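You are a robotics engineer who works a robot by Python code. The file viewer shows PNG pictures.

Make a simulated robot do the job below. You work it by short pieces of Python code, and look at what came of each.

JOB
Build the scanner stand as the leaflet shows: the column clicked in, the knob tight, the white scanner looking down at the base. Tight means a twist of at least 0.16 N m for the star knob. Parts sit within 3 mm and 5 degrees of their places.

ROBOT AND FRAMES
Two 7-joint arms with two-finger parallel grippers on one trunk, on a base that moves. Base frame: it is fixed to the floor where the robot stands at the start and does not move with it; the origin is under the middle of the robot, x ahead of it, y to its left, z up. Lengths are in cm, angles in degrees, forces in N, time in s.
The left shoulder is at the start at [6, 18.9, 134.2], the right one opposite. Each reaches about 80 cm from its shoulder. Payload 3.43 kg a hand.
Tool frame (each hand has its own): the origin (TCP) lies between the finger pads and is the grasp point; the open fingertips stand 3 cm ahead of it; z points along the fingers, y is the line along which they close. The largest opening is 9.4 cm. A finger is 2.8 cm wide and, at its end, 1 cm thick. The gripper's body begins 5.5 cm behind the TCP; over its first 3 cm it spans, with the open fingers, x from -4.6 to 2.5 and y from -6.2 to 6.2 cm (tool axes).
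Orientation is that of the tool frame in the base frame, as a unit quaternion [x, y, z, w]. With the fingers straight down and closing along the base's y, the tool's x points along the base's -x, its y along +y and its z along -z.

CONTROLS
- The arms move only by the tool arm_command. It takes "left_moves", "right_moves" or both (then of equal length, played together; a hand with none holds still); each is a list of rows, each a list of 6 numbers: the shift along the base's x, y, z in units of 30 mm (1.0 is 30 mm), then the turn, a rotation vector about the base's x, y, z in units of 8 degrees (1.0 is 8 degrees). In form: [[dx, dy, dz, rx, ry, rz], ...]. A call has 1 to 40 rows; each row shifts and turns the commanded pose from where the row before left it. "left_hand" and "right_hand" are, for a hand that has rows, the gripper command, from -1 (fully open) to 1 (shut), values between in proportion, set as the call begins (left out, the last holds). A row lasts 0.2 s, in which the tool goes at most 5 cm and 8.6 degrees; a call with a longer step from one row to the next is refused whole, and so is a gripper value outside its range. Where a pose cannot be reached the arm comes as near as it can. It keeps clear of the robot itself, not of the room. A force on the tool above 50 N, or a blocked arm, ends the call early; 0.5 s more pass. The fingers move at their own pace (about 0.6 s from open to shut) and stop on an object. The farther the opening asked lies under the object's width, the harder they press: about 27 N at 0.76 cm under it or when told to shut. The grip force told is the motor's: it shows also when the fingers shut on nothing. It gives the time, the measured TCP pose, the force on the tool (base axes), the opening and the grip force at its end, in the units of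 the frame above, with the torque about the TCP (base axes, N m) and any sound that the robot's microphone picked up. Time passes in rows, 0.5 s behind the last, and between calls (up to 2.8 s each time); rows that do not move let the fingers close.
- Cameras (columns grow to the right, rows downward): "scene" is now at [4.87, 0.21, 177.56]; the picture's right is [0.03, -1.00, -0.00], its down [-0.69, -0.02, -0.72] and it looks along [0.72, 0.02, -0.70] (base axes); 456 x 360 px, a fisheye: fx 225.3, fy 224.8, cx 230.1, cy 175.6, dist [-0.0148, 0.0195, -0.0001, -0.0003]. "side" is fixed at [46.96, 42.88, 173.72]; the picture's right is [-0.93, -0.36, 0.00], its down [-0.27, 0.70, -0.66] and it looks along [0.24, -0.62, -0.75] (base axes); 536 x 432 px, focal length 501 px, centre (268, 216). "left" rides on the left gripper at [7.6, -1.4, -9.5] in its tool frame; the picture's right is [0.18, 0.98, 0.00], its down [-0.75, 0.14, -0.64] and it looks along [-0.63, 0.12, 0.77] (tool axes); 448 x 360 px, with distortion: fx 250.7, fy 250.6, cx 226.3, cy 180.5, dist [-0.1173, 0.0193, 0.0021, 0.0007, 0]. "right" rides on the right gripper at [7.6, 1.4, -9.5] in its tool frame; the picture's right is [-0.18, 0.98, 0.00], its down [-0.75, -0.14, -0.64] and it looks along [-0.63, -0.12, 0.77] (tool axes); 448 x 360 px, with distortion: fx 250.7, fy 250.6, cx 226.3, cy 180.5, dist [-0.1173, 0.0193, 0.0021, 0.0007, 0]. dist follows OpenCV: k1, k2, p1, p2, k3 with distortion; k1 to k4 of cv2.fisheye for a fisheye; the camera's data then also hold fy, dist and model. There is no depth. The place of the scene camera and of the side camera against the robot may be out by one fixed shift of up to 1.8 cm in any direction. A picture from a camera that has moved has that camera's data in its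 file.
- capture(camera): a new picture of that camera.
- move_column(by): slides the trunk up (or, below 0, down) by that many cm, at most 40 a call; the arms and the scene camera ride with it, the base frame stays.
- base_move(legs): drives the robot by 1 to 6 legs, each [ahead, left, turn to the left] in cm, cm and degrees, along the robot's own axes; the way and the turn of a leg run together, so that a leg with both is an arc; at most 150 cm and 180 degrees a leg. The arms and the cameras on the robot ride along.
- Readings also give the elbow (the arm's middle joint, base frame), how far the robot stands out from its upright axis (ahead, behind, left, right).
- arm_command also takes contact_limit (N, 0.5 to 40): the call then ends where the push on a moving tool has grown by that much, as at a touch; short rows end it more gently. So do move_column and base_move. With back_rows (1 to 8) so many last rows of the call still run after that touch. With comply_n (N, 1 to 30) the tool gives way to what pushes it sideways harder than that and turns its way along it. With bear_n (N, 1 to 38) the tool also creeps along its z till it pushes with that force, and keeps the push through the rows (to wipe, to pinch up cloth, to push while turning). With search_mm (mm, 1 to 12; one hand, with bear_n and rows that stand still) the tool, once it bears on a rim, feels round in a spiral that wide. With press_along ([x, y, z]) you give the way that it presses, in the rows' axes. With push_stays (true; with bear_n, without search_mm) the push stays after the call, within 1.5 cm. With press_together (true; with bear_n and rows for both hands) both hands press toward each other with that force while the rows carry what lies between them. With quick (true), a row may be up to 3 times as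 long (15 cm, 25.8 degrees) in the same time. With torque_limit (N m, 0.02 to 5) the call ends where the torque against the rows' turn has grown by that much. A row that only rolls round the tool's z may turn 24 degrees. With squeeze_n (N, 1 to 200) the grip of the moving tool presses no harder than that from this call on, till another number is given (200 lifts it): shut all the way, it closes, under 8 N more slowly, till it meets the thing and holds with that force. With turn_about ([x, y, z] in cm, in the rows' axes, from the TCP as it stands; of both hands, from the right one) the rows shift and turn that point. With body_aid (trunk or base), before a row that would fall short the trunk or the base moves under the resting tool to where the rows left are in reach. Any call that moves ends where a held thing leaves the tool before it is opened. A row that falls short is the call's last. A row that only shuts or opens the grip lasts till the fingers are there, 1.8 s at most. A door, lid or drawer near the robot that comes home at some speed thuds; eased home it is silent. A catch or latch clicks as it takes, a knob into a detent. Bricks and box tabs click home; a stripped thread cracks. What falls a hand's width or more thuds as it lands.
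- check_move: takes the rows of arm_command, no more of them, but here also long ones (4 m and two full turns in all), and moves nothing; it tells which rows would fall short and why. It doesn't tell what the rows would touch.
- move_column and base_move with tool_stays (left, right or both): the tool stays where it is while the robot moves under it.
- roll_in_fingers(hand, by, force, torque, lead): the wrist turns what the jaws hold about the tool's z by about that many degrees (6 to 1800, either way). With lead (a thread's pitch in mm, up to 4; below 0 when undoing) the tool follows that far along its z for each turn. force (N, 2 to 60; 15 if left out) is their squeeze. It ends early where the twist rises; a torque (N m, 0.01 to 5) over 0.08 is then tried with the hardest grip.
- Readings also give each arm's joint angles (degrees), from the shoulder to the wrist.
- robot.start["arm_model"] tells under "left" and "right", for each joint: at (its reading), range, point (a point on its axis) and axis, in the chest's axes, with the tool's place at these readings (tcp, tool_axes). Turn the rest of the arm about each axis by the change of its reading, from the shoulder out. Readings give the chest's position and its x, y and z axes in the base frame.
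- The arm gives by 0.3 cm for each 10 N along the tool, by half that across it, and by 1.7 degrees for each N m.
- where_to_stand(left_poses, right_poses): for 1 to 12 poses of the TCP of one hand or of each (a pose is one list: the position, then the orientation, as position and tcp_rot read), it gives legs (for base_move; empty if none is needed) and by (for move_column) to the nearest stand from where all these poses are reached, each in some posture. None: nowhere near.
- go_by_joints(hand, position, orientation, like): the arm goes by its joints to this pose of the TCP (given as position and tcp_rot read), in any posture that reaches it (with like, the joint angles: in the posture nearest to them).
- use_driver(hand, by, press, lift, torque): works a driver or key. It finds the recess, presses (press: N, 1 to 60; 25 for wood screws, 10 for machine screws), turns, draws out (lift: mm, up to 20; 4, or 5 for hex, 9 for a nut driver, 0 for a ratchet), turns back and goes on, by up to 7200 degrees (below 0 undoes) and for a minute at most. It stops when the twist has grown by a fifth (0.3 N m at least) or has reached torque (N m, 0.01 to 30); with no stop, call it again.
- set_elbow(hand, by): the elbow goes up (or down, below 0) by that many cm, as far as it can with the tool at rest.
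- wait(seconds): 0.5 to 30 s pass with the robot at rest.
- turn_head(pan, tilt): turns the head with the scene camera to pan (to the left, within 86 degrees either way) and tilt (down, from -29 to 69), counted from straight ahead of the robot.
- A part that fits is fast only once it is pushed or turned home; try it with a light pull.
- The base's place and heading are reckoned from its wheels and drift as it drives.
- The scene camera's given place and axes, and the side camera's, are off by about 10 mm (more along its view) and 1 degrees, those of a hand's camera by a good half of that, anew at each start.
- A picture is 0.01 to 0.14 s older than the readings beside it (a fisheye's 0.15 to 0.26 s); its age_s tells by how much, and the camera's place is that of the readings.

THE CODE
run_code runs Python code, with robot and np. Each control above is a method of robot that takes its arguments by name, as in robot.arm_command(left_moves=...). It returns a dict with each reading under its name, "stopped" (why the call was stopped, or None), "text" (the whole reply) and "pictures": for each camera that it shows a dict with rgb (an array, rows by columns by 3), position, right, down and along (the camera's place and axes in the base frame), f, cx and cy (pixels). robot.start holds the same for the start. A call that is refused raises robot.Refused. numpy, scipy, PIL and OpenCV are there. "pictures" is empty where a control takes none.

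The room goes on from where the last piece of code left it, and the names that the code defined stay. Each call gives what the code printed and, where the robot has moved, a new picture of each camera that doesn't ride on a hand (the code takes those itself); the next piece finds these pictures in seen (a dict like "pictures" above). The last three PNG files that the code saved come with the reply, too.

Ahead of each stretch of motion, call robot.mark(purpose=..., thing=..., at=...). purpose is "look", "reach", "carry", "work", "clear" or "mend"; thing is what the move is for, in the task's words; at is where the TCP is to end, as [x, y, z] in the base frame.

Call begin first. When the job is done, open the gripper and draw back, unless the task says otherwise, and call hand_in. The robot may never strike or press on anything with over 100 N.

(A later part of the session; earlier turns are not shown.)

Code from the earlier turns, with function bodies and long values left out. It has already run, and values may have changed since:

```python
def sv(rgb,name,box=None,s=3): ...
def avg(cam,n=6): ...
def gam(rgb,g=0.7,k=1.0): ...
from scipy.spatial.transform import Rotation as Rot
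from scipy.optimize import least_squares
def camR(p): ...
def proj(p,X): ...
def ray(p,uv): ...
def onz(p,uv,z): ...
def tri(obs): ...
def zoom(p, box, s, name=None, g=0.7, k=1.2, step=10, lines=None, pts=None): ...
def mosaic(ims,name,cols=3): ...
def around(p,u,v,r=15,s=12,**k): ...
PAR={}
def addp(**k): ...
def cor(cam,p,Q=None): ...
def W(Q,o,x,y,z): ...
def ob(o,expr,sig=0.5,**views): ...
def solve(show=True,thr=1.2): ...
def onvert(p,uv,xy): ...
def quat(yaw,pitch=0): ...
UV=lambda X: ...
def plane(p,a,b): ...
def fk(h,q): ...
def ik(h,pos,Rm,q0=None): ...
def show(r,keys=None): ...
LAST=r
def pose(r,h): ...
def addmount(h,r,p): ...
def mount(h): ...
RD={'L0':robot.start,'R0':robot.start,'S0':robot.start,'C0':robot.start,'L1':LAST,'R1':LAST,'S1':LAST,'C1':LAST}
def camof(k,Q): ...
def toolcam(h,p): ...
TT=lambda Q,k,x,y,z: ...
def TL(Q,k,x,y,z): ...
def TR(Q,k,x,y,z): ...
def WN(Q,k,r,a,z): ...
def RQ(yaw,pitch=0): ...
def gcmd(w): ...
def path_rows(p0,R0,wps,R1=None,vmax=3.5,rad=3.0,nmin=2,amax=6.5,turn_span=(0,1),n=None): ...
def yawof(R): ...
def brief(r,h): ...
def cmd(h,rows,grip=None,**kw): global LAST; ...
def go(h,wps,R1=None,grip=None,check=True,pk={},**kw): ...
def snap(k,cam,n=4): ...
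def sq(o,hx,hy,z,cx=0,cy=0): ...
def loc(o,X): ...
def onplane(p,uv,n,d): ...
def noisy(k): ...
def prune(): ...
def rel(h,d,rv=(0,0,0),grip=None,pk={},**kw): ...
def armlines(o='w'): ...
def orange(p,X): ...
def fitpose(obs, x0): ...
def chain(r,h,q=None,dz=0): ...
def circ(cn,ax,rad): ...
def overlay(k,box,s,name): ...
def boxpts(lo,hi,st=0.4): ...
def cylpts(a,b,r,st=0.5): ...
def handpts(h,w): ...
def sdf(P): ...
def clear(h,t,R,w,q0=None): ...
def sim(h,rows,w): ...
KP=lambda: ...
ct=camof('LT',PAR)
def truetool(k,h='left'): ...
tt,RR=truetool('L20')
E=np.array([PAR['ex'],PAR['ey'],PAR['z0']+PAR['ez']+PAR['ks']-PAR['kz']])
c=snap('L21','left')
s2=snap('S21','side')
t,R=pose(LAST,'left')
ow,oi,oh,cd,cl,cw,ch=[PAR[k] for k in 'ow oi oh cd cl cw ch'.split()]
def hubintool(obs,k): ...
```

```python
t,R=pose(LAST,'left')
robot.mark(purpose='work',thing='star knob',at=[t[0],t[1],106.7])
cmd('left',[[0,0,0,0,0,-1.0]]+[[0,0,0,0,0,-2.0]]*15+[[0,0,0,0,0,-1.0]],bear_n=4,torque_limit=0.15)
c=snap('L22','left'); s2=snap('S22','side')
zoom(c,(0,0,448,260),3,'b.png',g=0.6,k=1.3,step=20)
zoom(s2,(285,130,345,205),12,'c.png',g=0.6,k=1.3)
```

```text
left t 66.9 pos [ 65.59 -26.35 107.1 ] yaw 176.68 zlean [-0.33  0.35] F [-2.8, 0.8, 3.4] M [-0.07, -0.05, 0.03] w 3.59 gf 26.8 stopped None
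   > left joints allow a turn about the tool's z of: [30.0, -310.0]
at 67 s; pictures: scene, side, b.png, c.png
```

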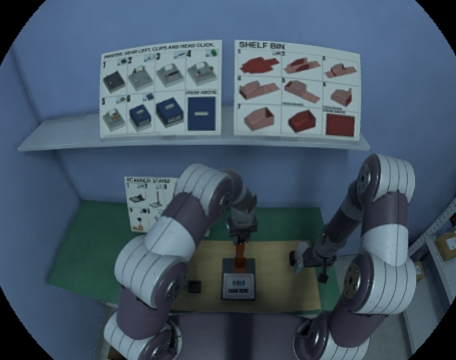

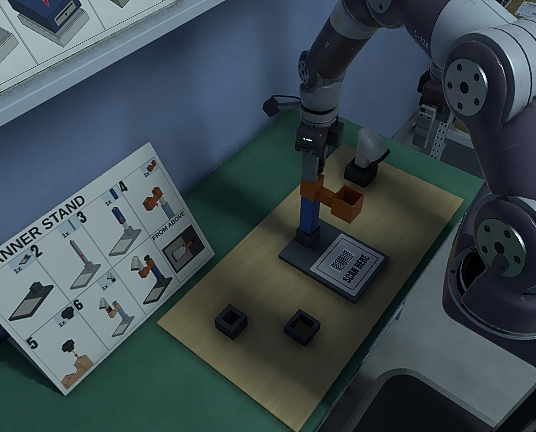

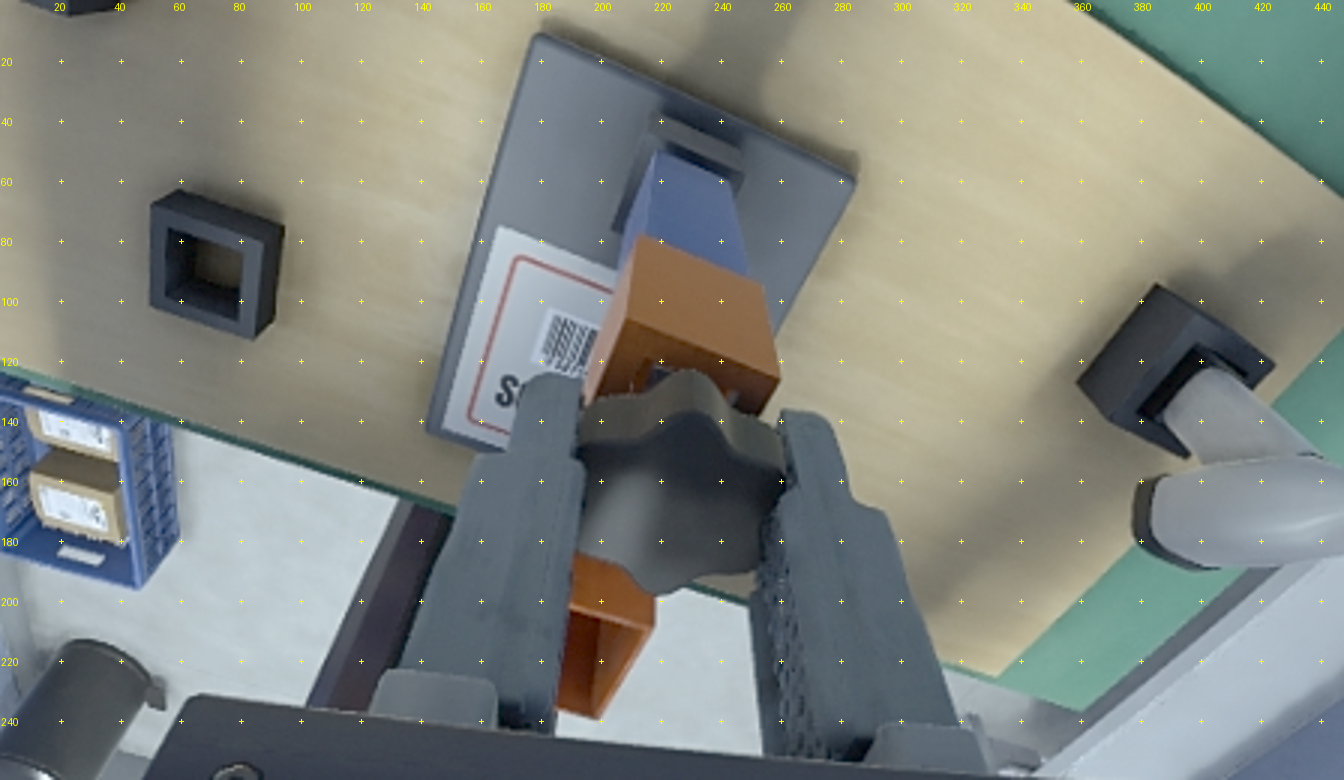

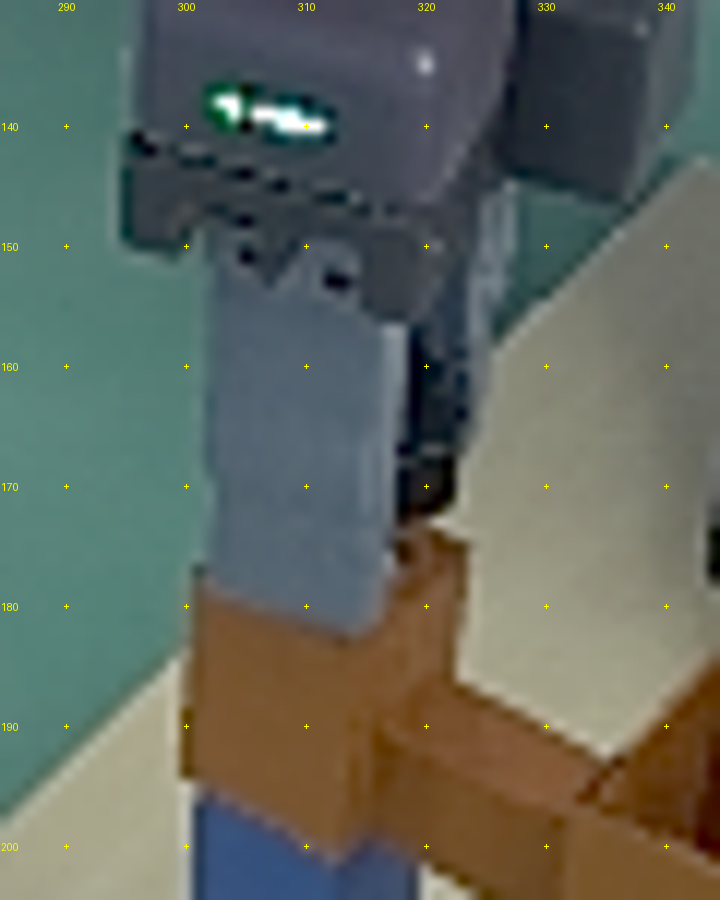

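```python
LAST=robot.roll_in_fingers(hand='left',by=900,force=15,torque=0.24,lead=2.0); brief(LAST,'left')
c=snap('L23','left'); s2=snap('S23','side')
zoom(c,(0,0,448,260),3,'b.png',g=0.6,k=1.3,step=20)
zoom(s2,(270,130,400,310),6,'c.png',g=0.6,k=1.3,lines=[sq('b',(PAR['l0']-PAR['l1'])/2,PAR['lw'],PAR['tb'],(PAR['l0']+PAR['l1'])/2)])
```

```text
left t 102.9 pos [ 65.86 -26.41 106.91] yaw 175.76 zlean [0.81 0.31] F [0.0, 0.0, 0.2] M [-0.02, 0.01, 0.0] w 5.53 gf 0.0 stopped None
   > left_mean force: [-0.39, -0.22, -0.21]
   > right_mean force: [0.23, 0.08, 0.17]
   > fingers rolled: 900.0
   > strokes: 6
at 103 s; pictures: scene, side, b.png, c.png
```

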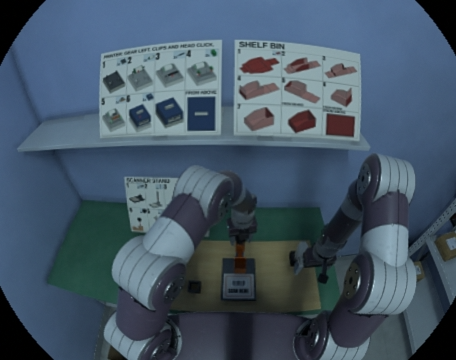

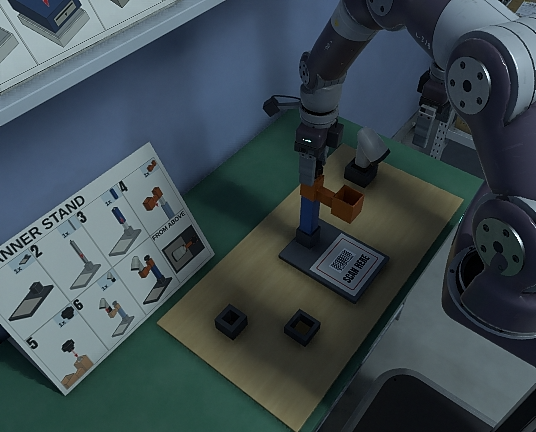

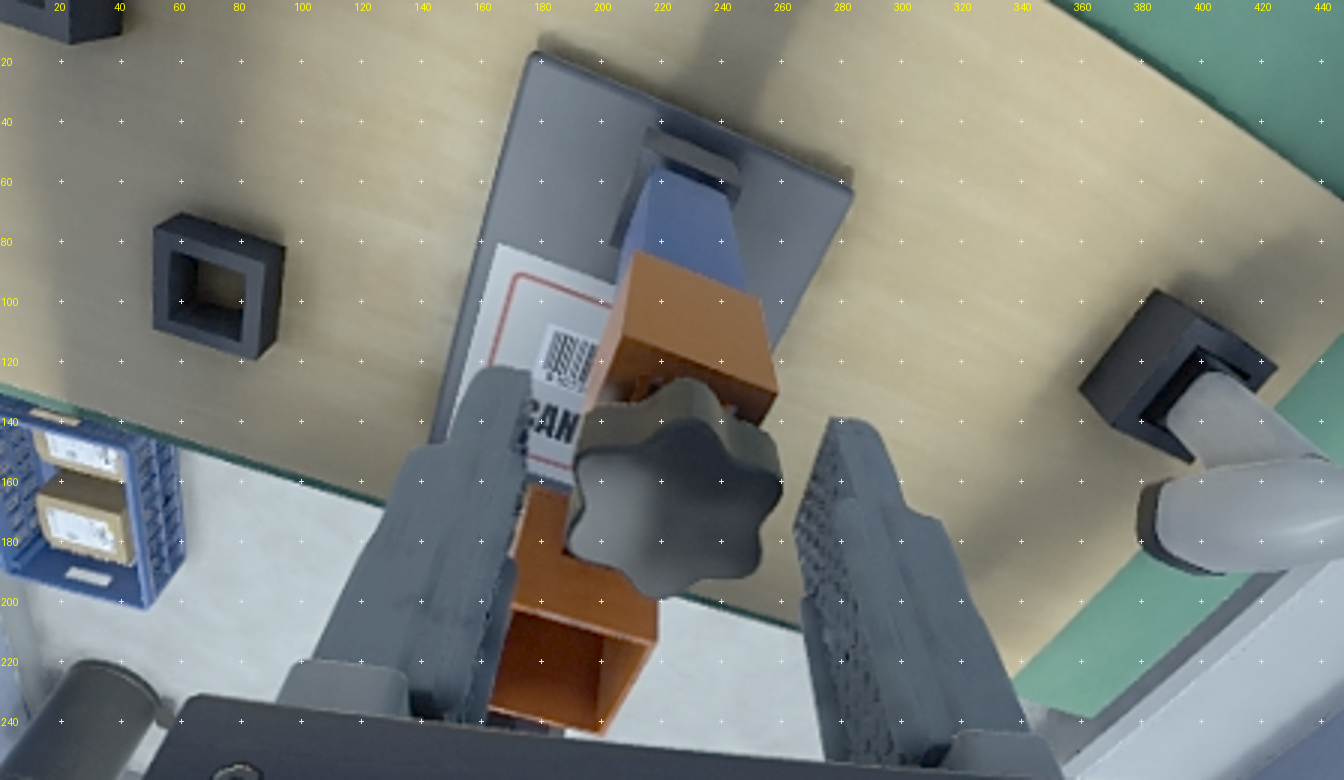

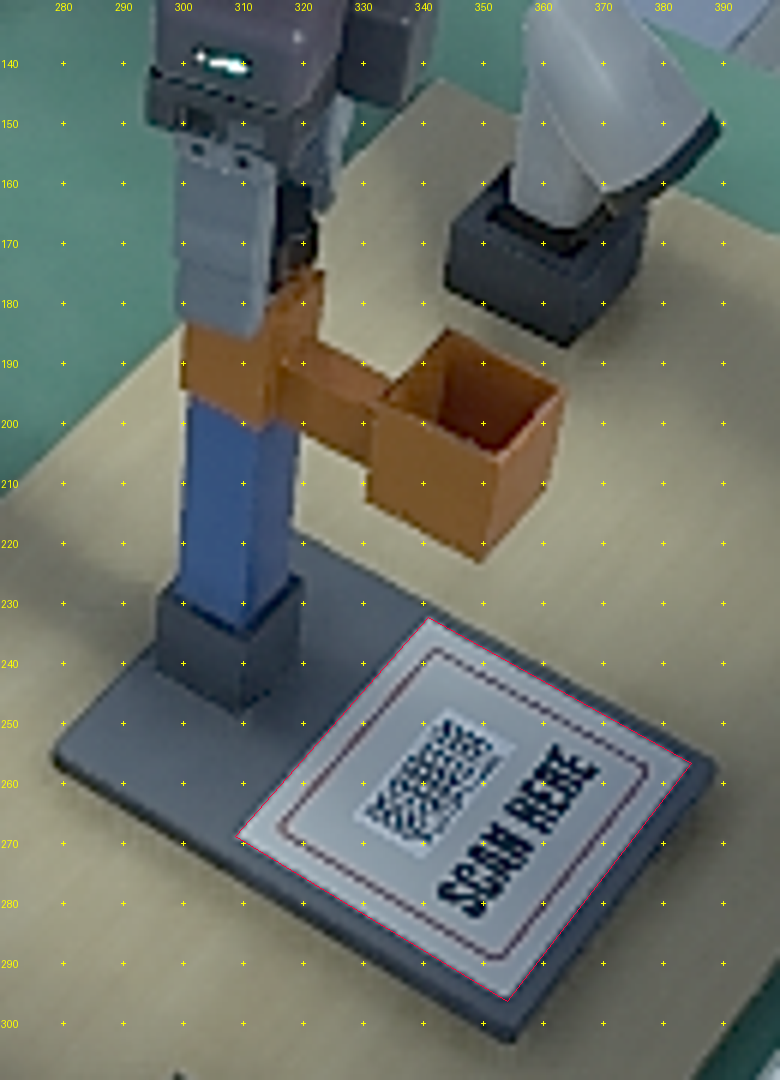

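```python
zoom(camof('L22',PAR),(175,70,275,210),9,'a.png',g=0.6,k=1.3)
zoom(camof('L23',PAR),(175,70,275,210),9,'b.png',g=0.6,k=1.3)
print(LAST['text'])
```

```text
time_s: 102.9
left_position: [65.86, -26.41, 106.91]
left_tcp_rot: [0.999, -0.037, 0.007, -0.003]
left_ft_force: [0.0, 0.0, 0.2]
left_mean force: [-0.39, -0.22, -0.21]
left_moment: [-0.02, 0.01, 0.0]
left_grip_width: 5.53
left_gripper_force: 0.0
left_joint angles: [-26.8, 41.0, 28.7, 77.1, -1.3, 32.8, -139.4]
left_elbow: [52.61, -14.05, 148.1]
right_position: [46.2, -45.92, 108.16]
right_tcp_rot: [0.147, 0.989, 0.001, -0.001]
right_ft_force: [0.4, -0.9, 0.2]
right_mean force: [0.23, 0.08, 0.17]
right_moment: [0.03, 0.0, 0.03]
right_grip_width: 9.4
right_gripper_force: 0.0
right_joint angles: [13.5, 22.8, 31.0, 120.1, 0.2, 6.1, -13.7]
right_elbow: [40.67, -42.43, 155.36]
trunk travel left (down, up): [-91.3, 7.7]
robot x, y, heading: [22.46, -12.32, -16.8]
stands out: [55.8, 24.2, 27.6, 31.5]
chest position: [22.3, -12.25, 134.02]
chest axes: [[0.957, -0.2902, -0.0017], [0.2902, 0.957, 0.0008], [0.0014, -0.0013, 1.0]]
head pan, tilt: [1.7, 44.0]
fingers rolled: 900.0
strokes: 6
at 103 s; pictures: a.png, b.png
```

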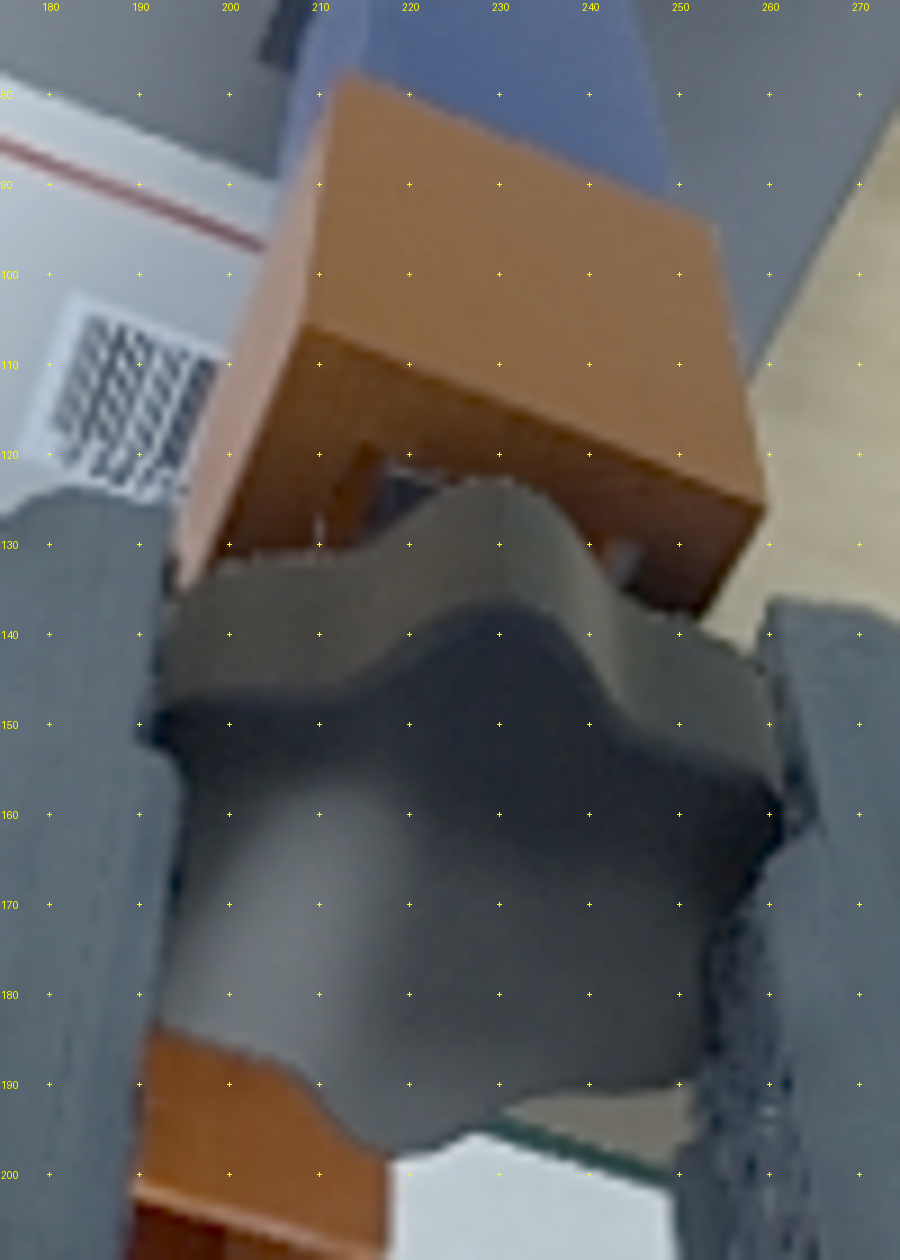

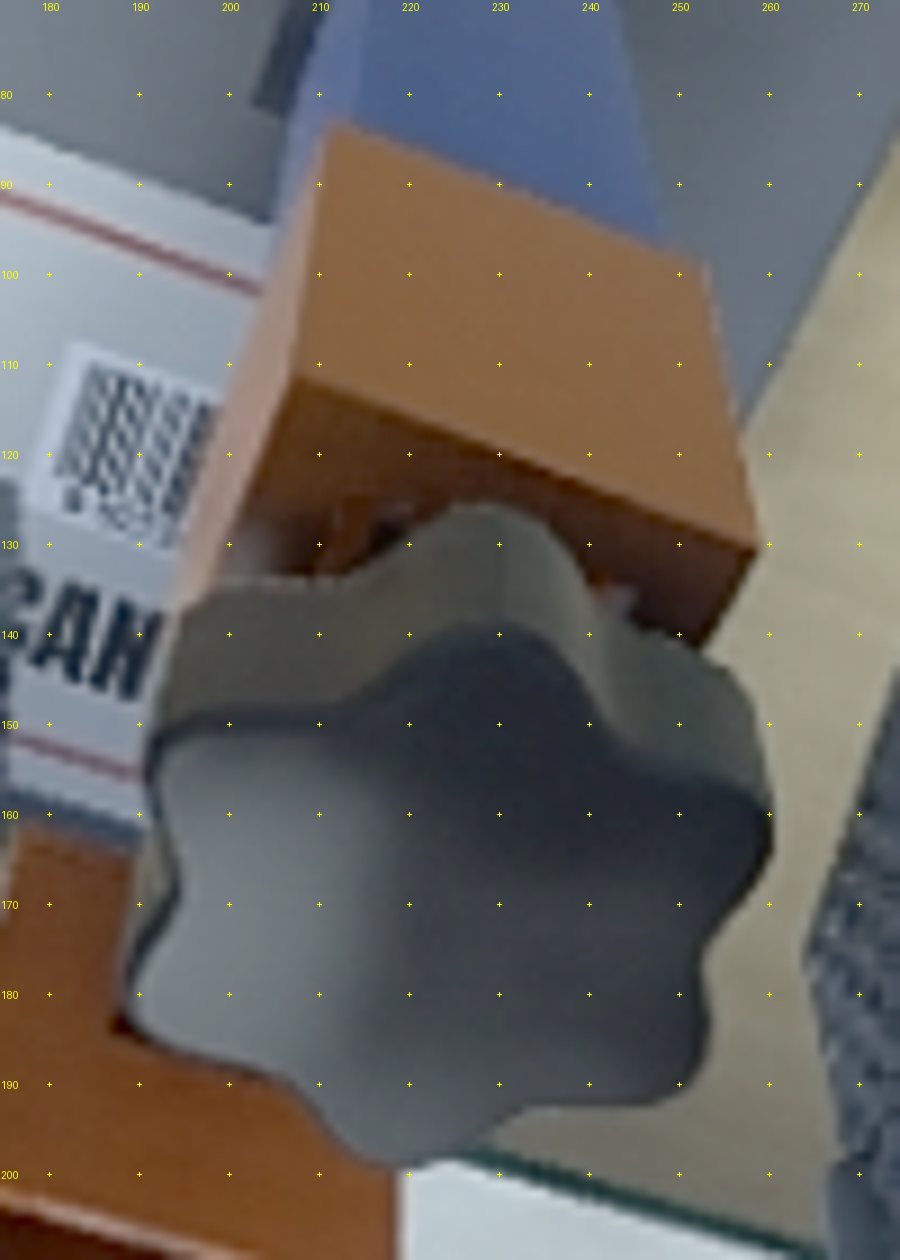

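```python
def knobh(k,obs,kn):
    t,R=pose(RD[k],'left'); R0=R.T@Rot.from_euler('z',PAR['va'],degrees=True).as_matrix(); p0=R.T@(W(PAR,'v',0,0,PAR['vz']+oh)-t)
    def f(x):
        Rr=Rot.from_rotvec(x[3:6],degrees=True).as_matrix()@R0
        L=[(np.array(l)-[0,0,oh],uv) for l,uv in obs]+[(np.array([PAR['nr']*np.cos(np.radians(a+x[7])),PAR['nr']*np.sin(np.radians(a+x[7])),x[6]]),uv) for a,uv in kn]
        return np.r_[np.concatenate([(proj(ct,p0+x[:3]+Rr@l)[0]-uv)/0.6 for l,uv in L]),x[3:6]/0.25,x[2]/0.07]
    s=least_squares(f,np.r_[np.zeros(6),3,13]); print(k,'knob top over hub',s.x[6].round(2),'angle',s.x[7].round(1),'hub in tool',p0+s.x[:3],np.sqrt(np.mean(s.fun**2)))
knobh('L22',[((ow,ow,oh),(208.3,105.4)),((ow,-ow,oh),(259.8,126)),((ow,ow,0),(212.3,77.2)),((ow,-ow,0),(253.8,94.2))],[(0,(231,136.5)),(180,(219.3,198))])
knobh('L23',[((ow,ow,oh),(207,111)),((ow,-ow,oh),(258.9,130.7)),((ow,ow,0),(211.2,82.4)),((ow,-ow,0),(252.8,98.7))],[(0,(229.7,138.7)),(180,(219.3,199.4))])
```

```text
L22 knob top over hub 3.25 angle 14.1 hub in tool [0.196 0.034 4.074] 0.7557003806042466
L23 knob top over hub 2.95 angle 13.9 hub in tool [-0.064  0.037  3.887] 0.8481002041889149
at 103 s; pictures: none, as the robot has not moved
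```

```python
LAST=robot.roll_in_fingers(hand='left',by=1080,force=15,torque=0.24,lead=1.25); brief(LAST,'left')
c=snap('L24','left'); s2=snap('S24','side')
zoom(c,(0,0,448,260),3,'b.png',g=0.6,k=1.3,step=20)
LAB=lambda:[sq('b',(PAR['l0']-PAR['l1'])/2,PAR['lw'],PAR['tb'],(PAR['l0']+PAR['l1'])/2)]
zoom(s2,(270,130,400,310),6,'c.png',g=0.6,k=1.3,lines=LAB())
zoom(c,(175,70,275,210),9,'a.png',g=0.6,k=1.3)
```

```text
left t 135.6 pos [ 65.83 -26.52 106.85] yaw 22.96 zlean [0.16 0.38] F [-0.2, 0.7, 0.6] M [0.0, -0.01, 0.03] w 5.61 gf 0.1 stopped the twist at the wrist rose to the torque asked for
   > left_mean force: [-0.29, 0.13, -0.18]
   > right_mean force: [0.13, 0.27, 0.15]
   > fingers rolled: 450.0
   > strokes: 6
at 136 s; pictures: scene, side, b.png, c.png, a.png
```

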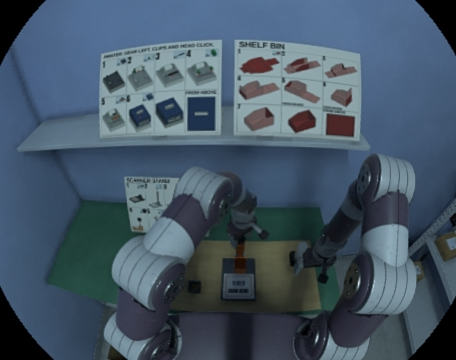

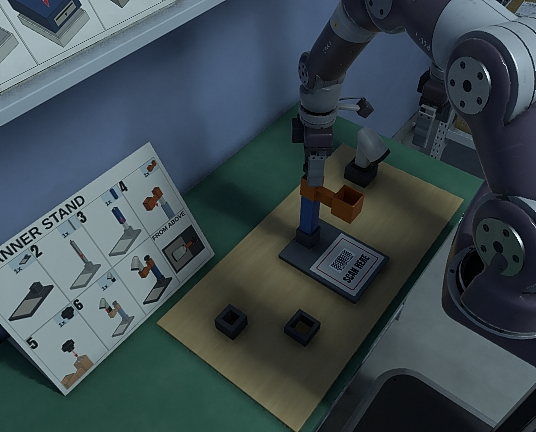

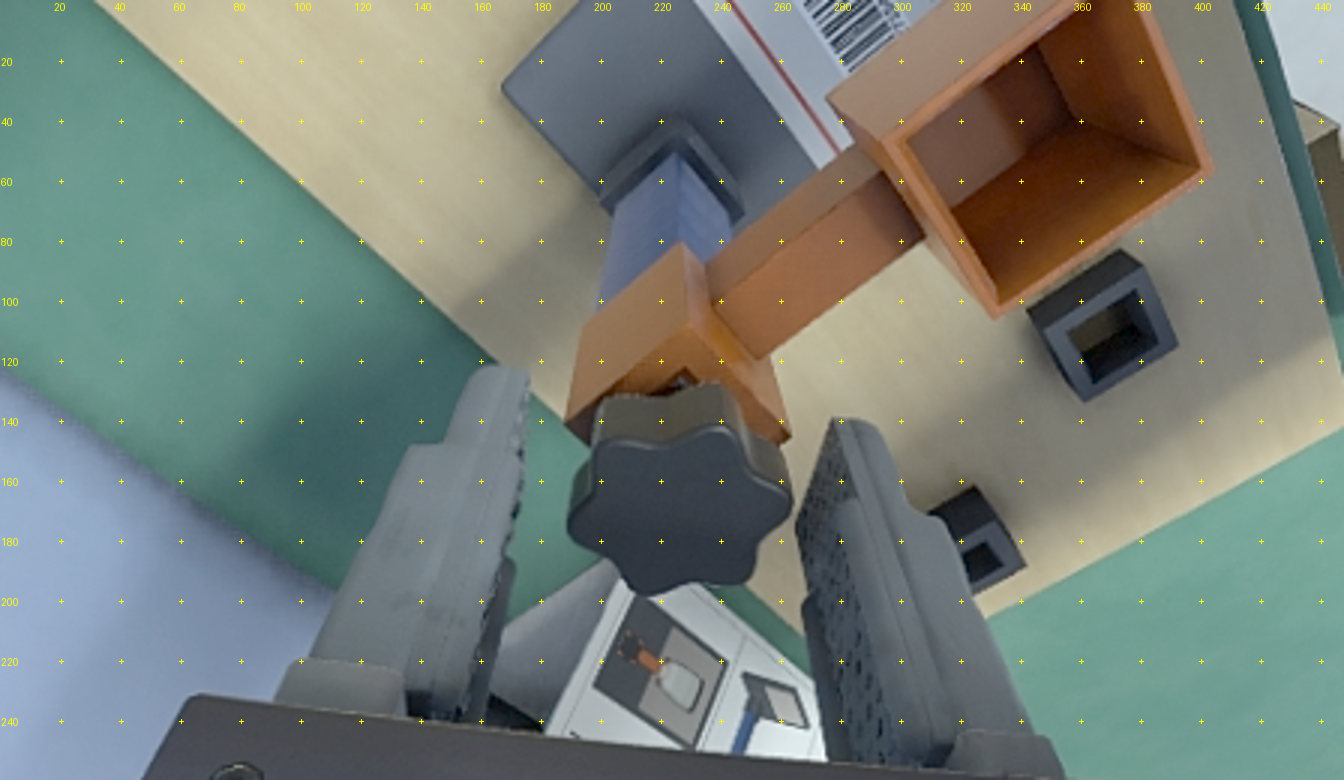

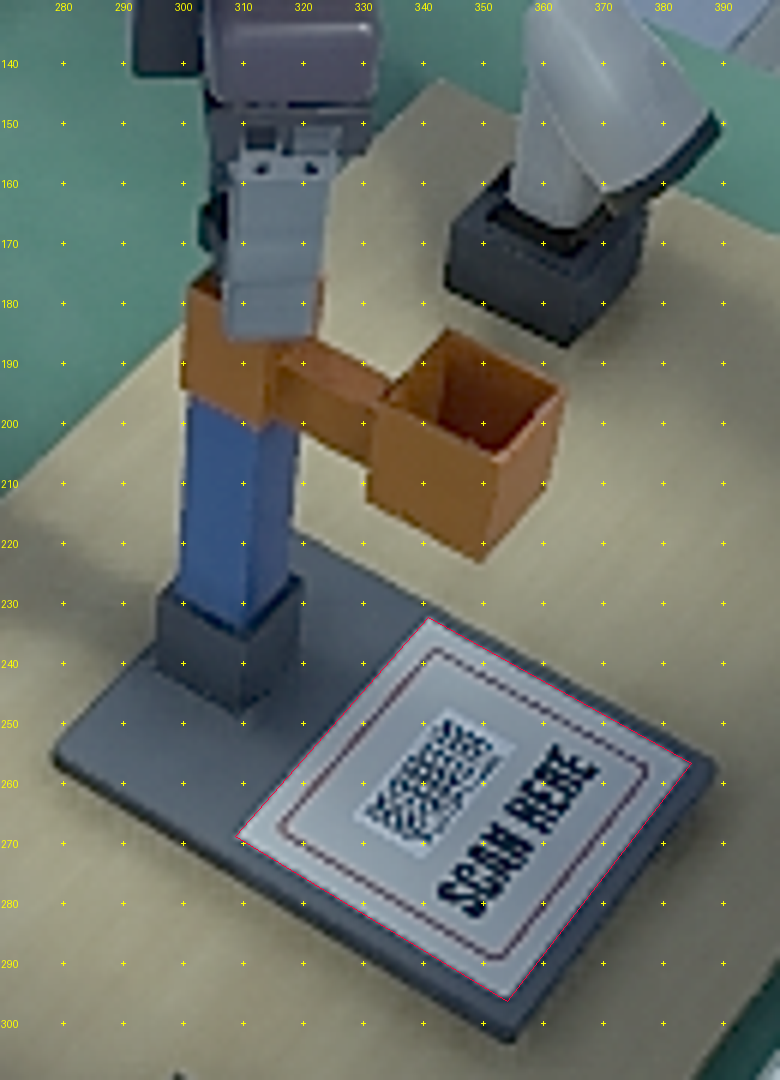

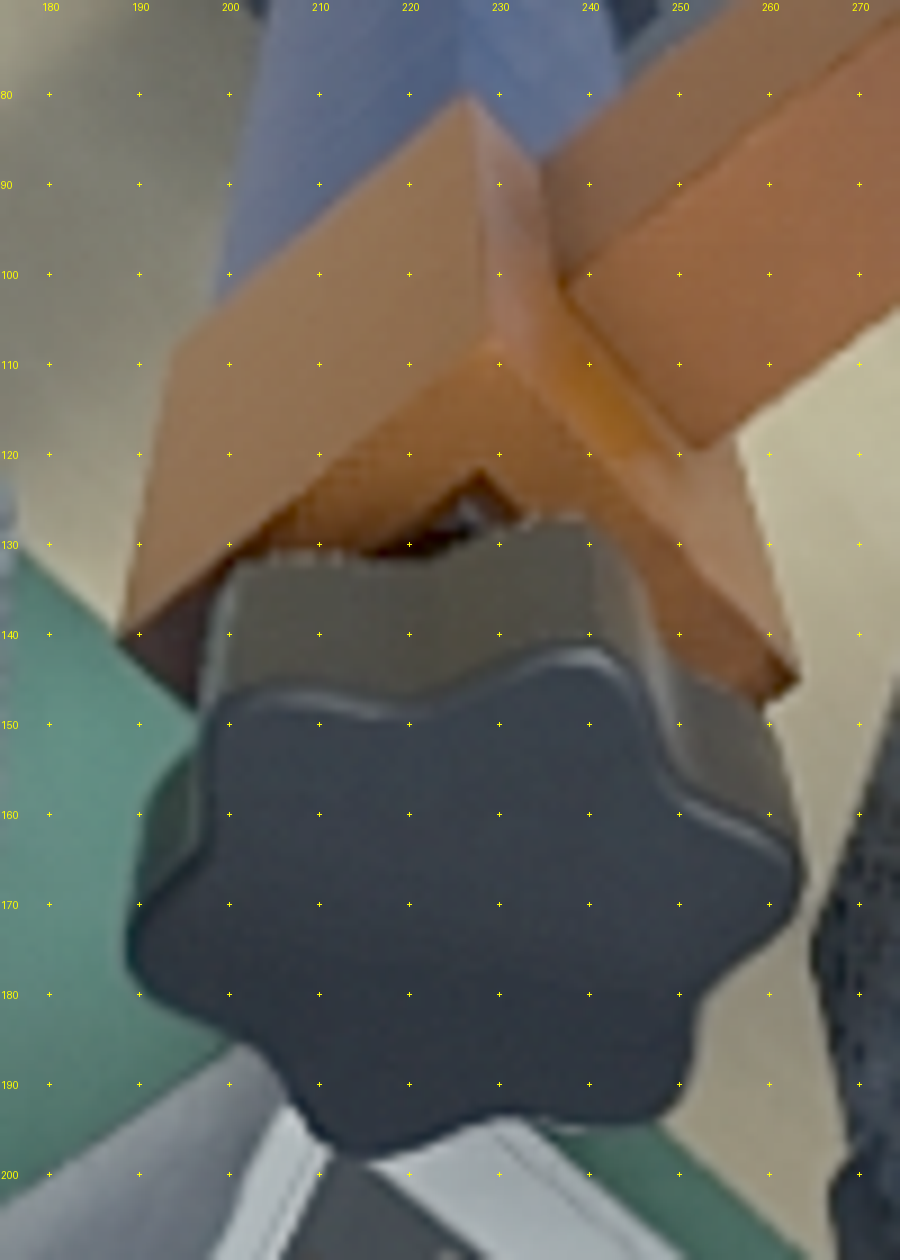

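```python
knobh('L24',[((ow,-ow,oh),(187.6,140.8)),((-ow,-ow,oh),(229.7,106.5)),((-ow,ow,oh),(263.7,145.3)),((-ow,-ow,0),(226.5,79.5)),((ow,-ow,0),(193.5,108.3)),((-oi,-oi,oh),(227.7,121.3))],[(180+12,(240.5,142)),(120+12,(263.8,167.5)),(60+12,(247,194.3)),(0+12,(213,198)),(300+12,(188.3,175.5)),(240+12,(200.5,147.3))])
kp=np.array([onplane(ct,uv,[0,0,1],1.1) for uv in [(240.5,142),(263.8,167.5),(247,194.3),(213,198),(188.3,175.5),(200.5,147.3)]]); m=kp.mean(0); an=np.degrees(np.arctan2(kp[:,1]-m[1],kp[:,0]-m[0]))%60; print(m,an,an.mean())
```

```text
L24 knob top over hub 2.95 angle 15.4 hub in tool [-0.002  0.131  3.862] 0.8804349082668174
[-0.162  0.154  1.1  ] [11.479 11.576 12.909 11.154 14.069 11.906] 12.182163815190814
at 136 s; pictures: none, as the robot has not moved
```

```python
t,R=pose(LAST,'left'); d=R@np.array([-0.04,0.07,0.05])
cmd('left',[[d[0]/6,d[1]/6,d[2]/6,0,0,-6.1/8]]*2+[[0]*6]*2,1.0)
cmd('left',[[0,0,0,0,0,-0.4]]*25,torque_limit=0.22)
c=snap('L25','left'); s2=snap('S25','side')
zoom(c,(0,0,448,260),3,'b.png',g=0.6,k=1.3,step=20)
zoom(s2,(270,130,400,310),5,'c.png',g=0.6,k=1.3,lines=LAB())
```

```text
left t 136.5 pos [ 66.01 -26.44 106.66] yaw 11.02 zlean [0.3  0.49] F [0.2, 0.0, -0.6] M [-0.03, -0.06, 0.08] w 3.69 gf 25.4 stopped None
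   > left_mean force: [-0.48, -0.79, -0.49]
   > right_mean force: [0.4, 0.08, 0.01]
   > left joints allow a turn about the tool's z of: [220.0, -110.0]
left t 137.5 pos [ 66.05 -26.44 106.66] yaw 6.77 zlean [0.43 0.48] F [-1.4, -0.6, 0.0] M [-0.04, 0.0, -0.24] w 3.6 gf 23.5 stopped stopped in row 3 (left hand): the torque grew by the amount asked; the commanded pose is now the measured one
   > left joints allow a turn about the tool's z of: [220.0, -120.0]
   > stopped in row 3 (left hand): the torque grew by the amount asked; the commanded pose is now the measured one
at 137 s; pictures: scene, side, b.png, c.png
```

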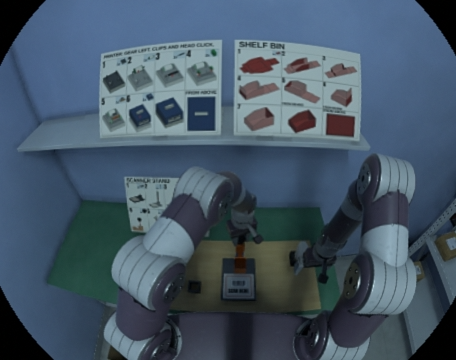

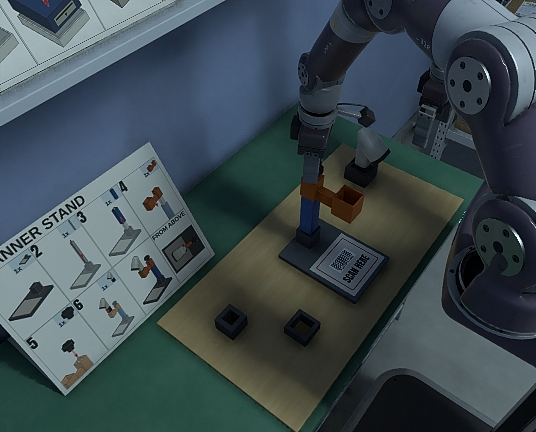

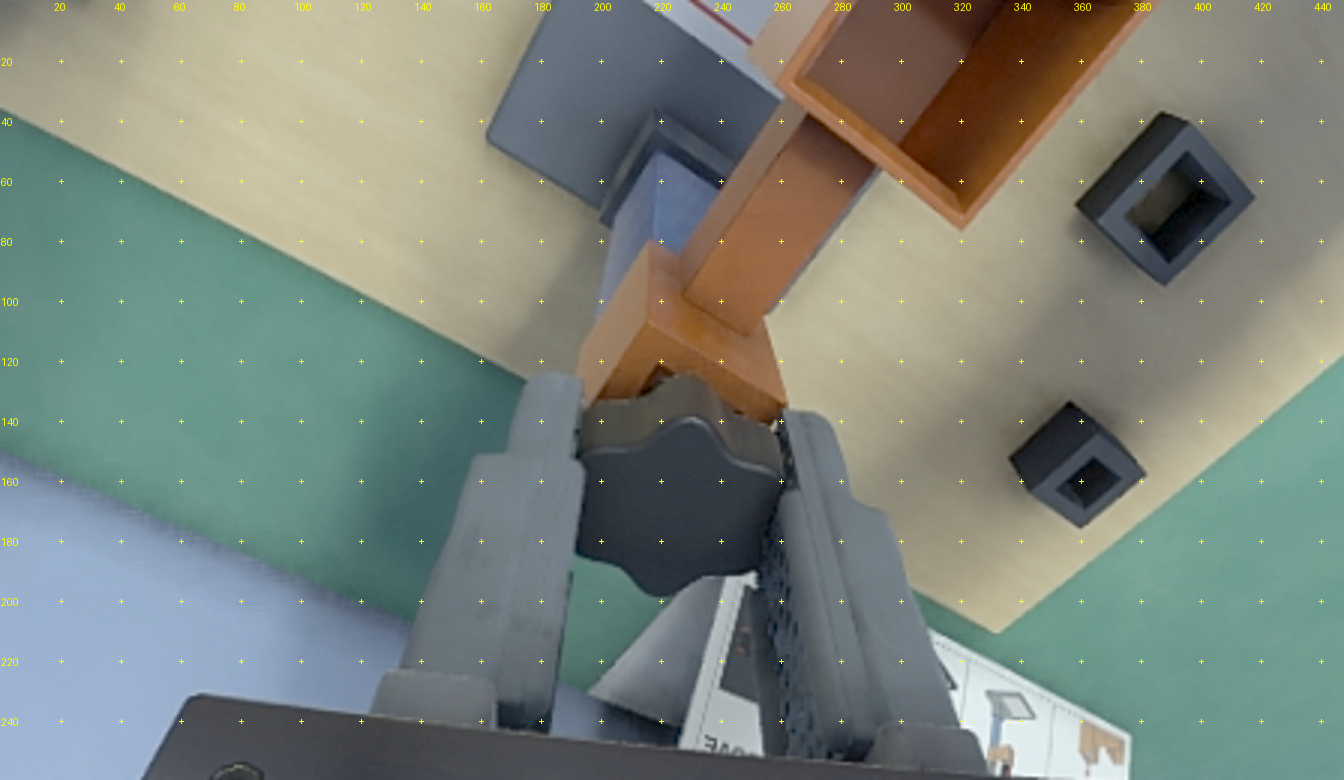

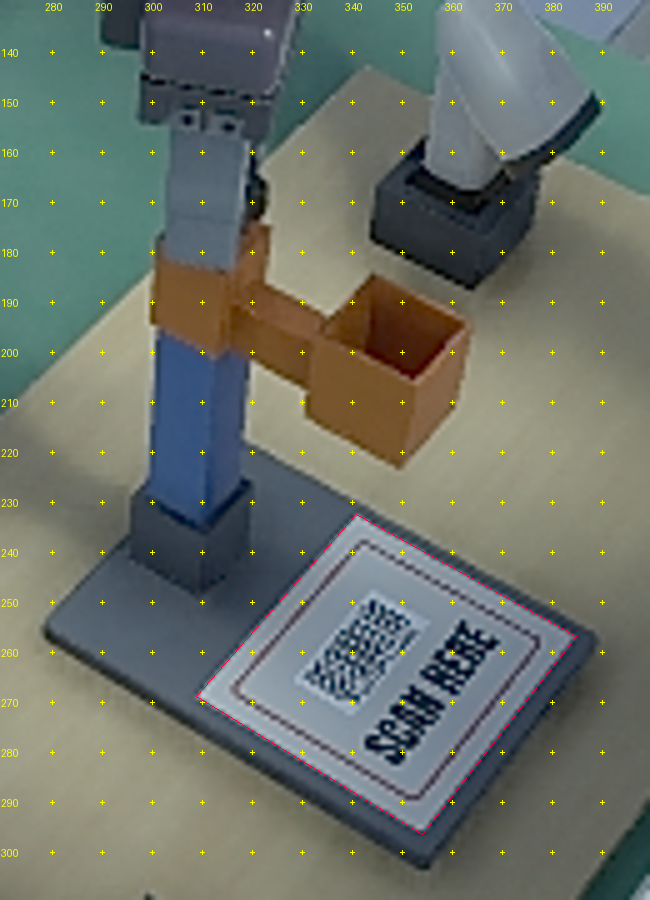

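```python
r=robot.wait(seconds=0.5); brief(r,'left')
cmd('left',[[0,0,0,0,0,-0.05]]*3+[[0]*6])
r=robot.wait(seconds=0.5); brief(r,'left')
```

```text
left t 138.0 pos [ 66.05 -26.44 106.66] yaw 6.77 zlean [0.43 0.48] F [0.9, 0.4, 0.8] M [0.0, -0.01, -0.25] w 3.6 gf 22.9 stopped None
   > left_mean force: [0.22, -0.12, -0.25]
   > right_mean force: [-0.29, -0.09, -0.21]
left t 138.9 pos [ 66.06 -26.44 106.66] yaw 6.54 zlean [0.32 0.48] F [0.3, -0.2, 0.1] M [-0.06, -0.03, 0.19] w 3.6 gf 23.8 stopped None
   > left joints allow a turn about the tool's z of: [220.0, -120.0]
left t 139.4 pos [ 66.06 -26.44 106.66] yaw 6.54 zlean [0.32 0.48] F [-1.0, 0.4, -0.4] M [-0.03, -0.01, 0.19] w 3.6 gf 23.2 stopped None
   > left_mean force: [-0.16, -0.46, -0.31]
   > right_mean force: [0.22, 0.13, -0.18]
at 139 s; pictures: scene, side
```

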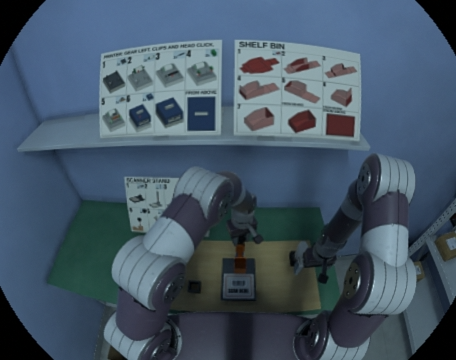

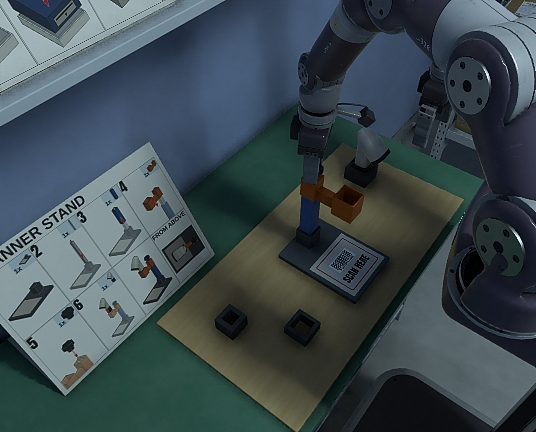

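```python
r2=snap('R25','right',6); s2=snap('S25','side',6)
FL=[sq('f',PAR['fl'],PAR['fw'],PAR['fh'])]
a=zoom(camof('L22',PAR),(348,85,448,200),8,g=0.6,k=1.3,lines=FL); b=zoom(camof('L23',PAR),(348,85,448,200),8,g=0.6,k=1.3,lines=FL); mosaic([a,b],'a.png',2)
a=zoom(r2,(190,120,270,225),9,g=0.7,k=1.5,lines=FL); b=zoom(s2,(335,120,395,192),13,g=0.7,k=1.3,lines=FL); mosaic([a,b],'b.png',2)
a=zoom(camof('L10',PAR),(0,0,110,110),6,g=0.6,k=1.3,lines=FL); b=zoom(camof('L4',PAR),(0,0,110,110),6,g=0.6,k=1.3,lines=FL); c_=zoom(camof('L2',PAR),(170,155,260,245),7,g=0.8,k=1.3,step=0).rotate(180); d_=zoom(camof('L4',PAR),(290,175,400,260),6,g=0.8,k=1.3,step=0).rotate(180); mosaic([a,b,c_,d_],'c.png',2)
```

```text
at 139 s; pictures: a.png, b.png, c.png
```

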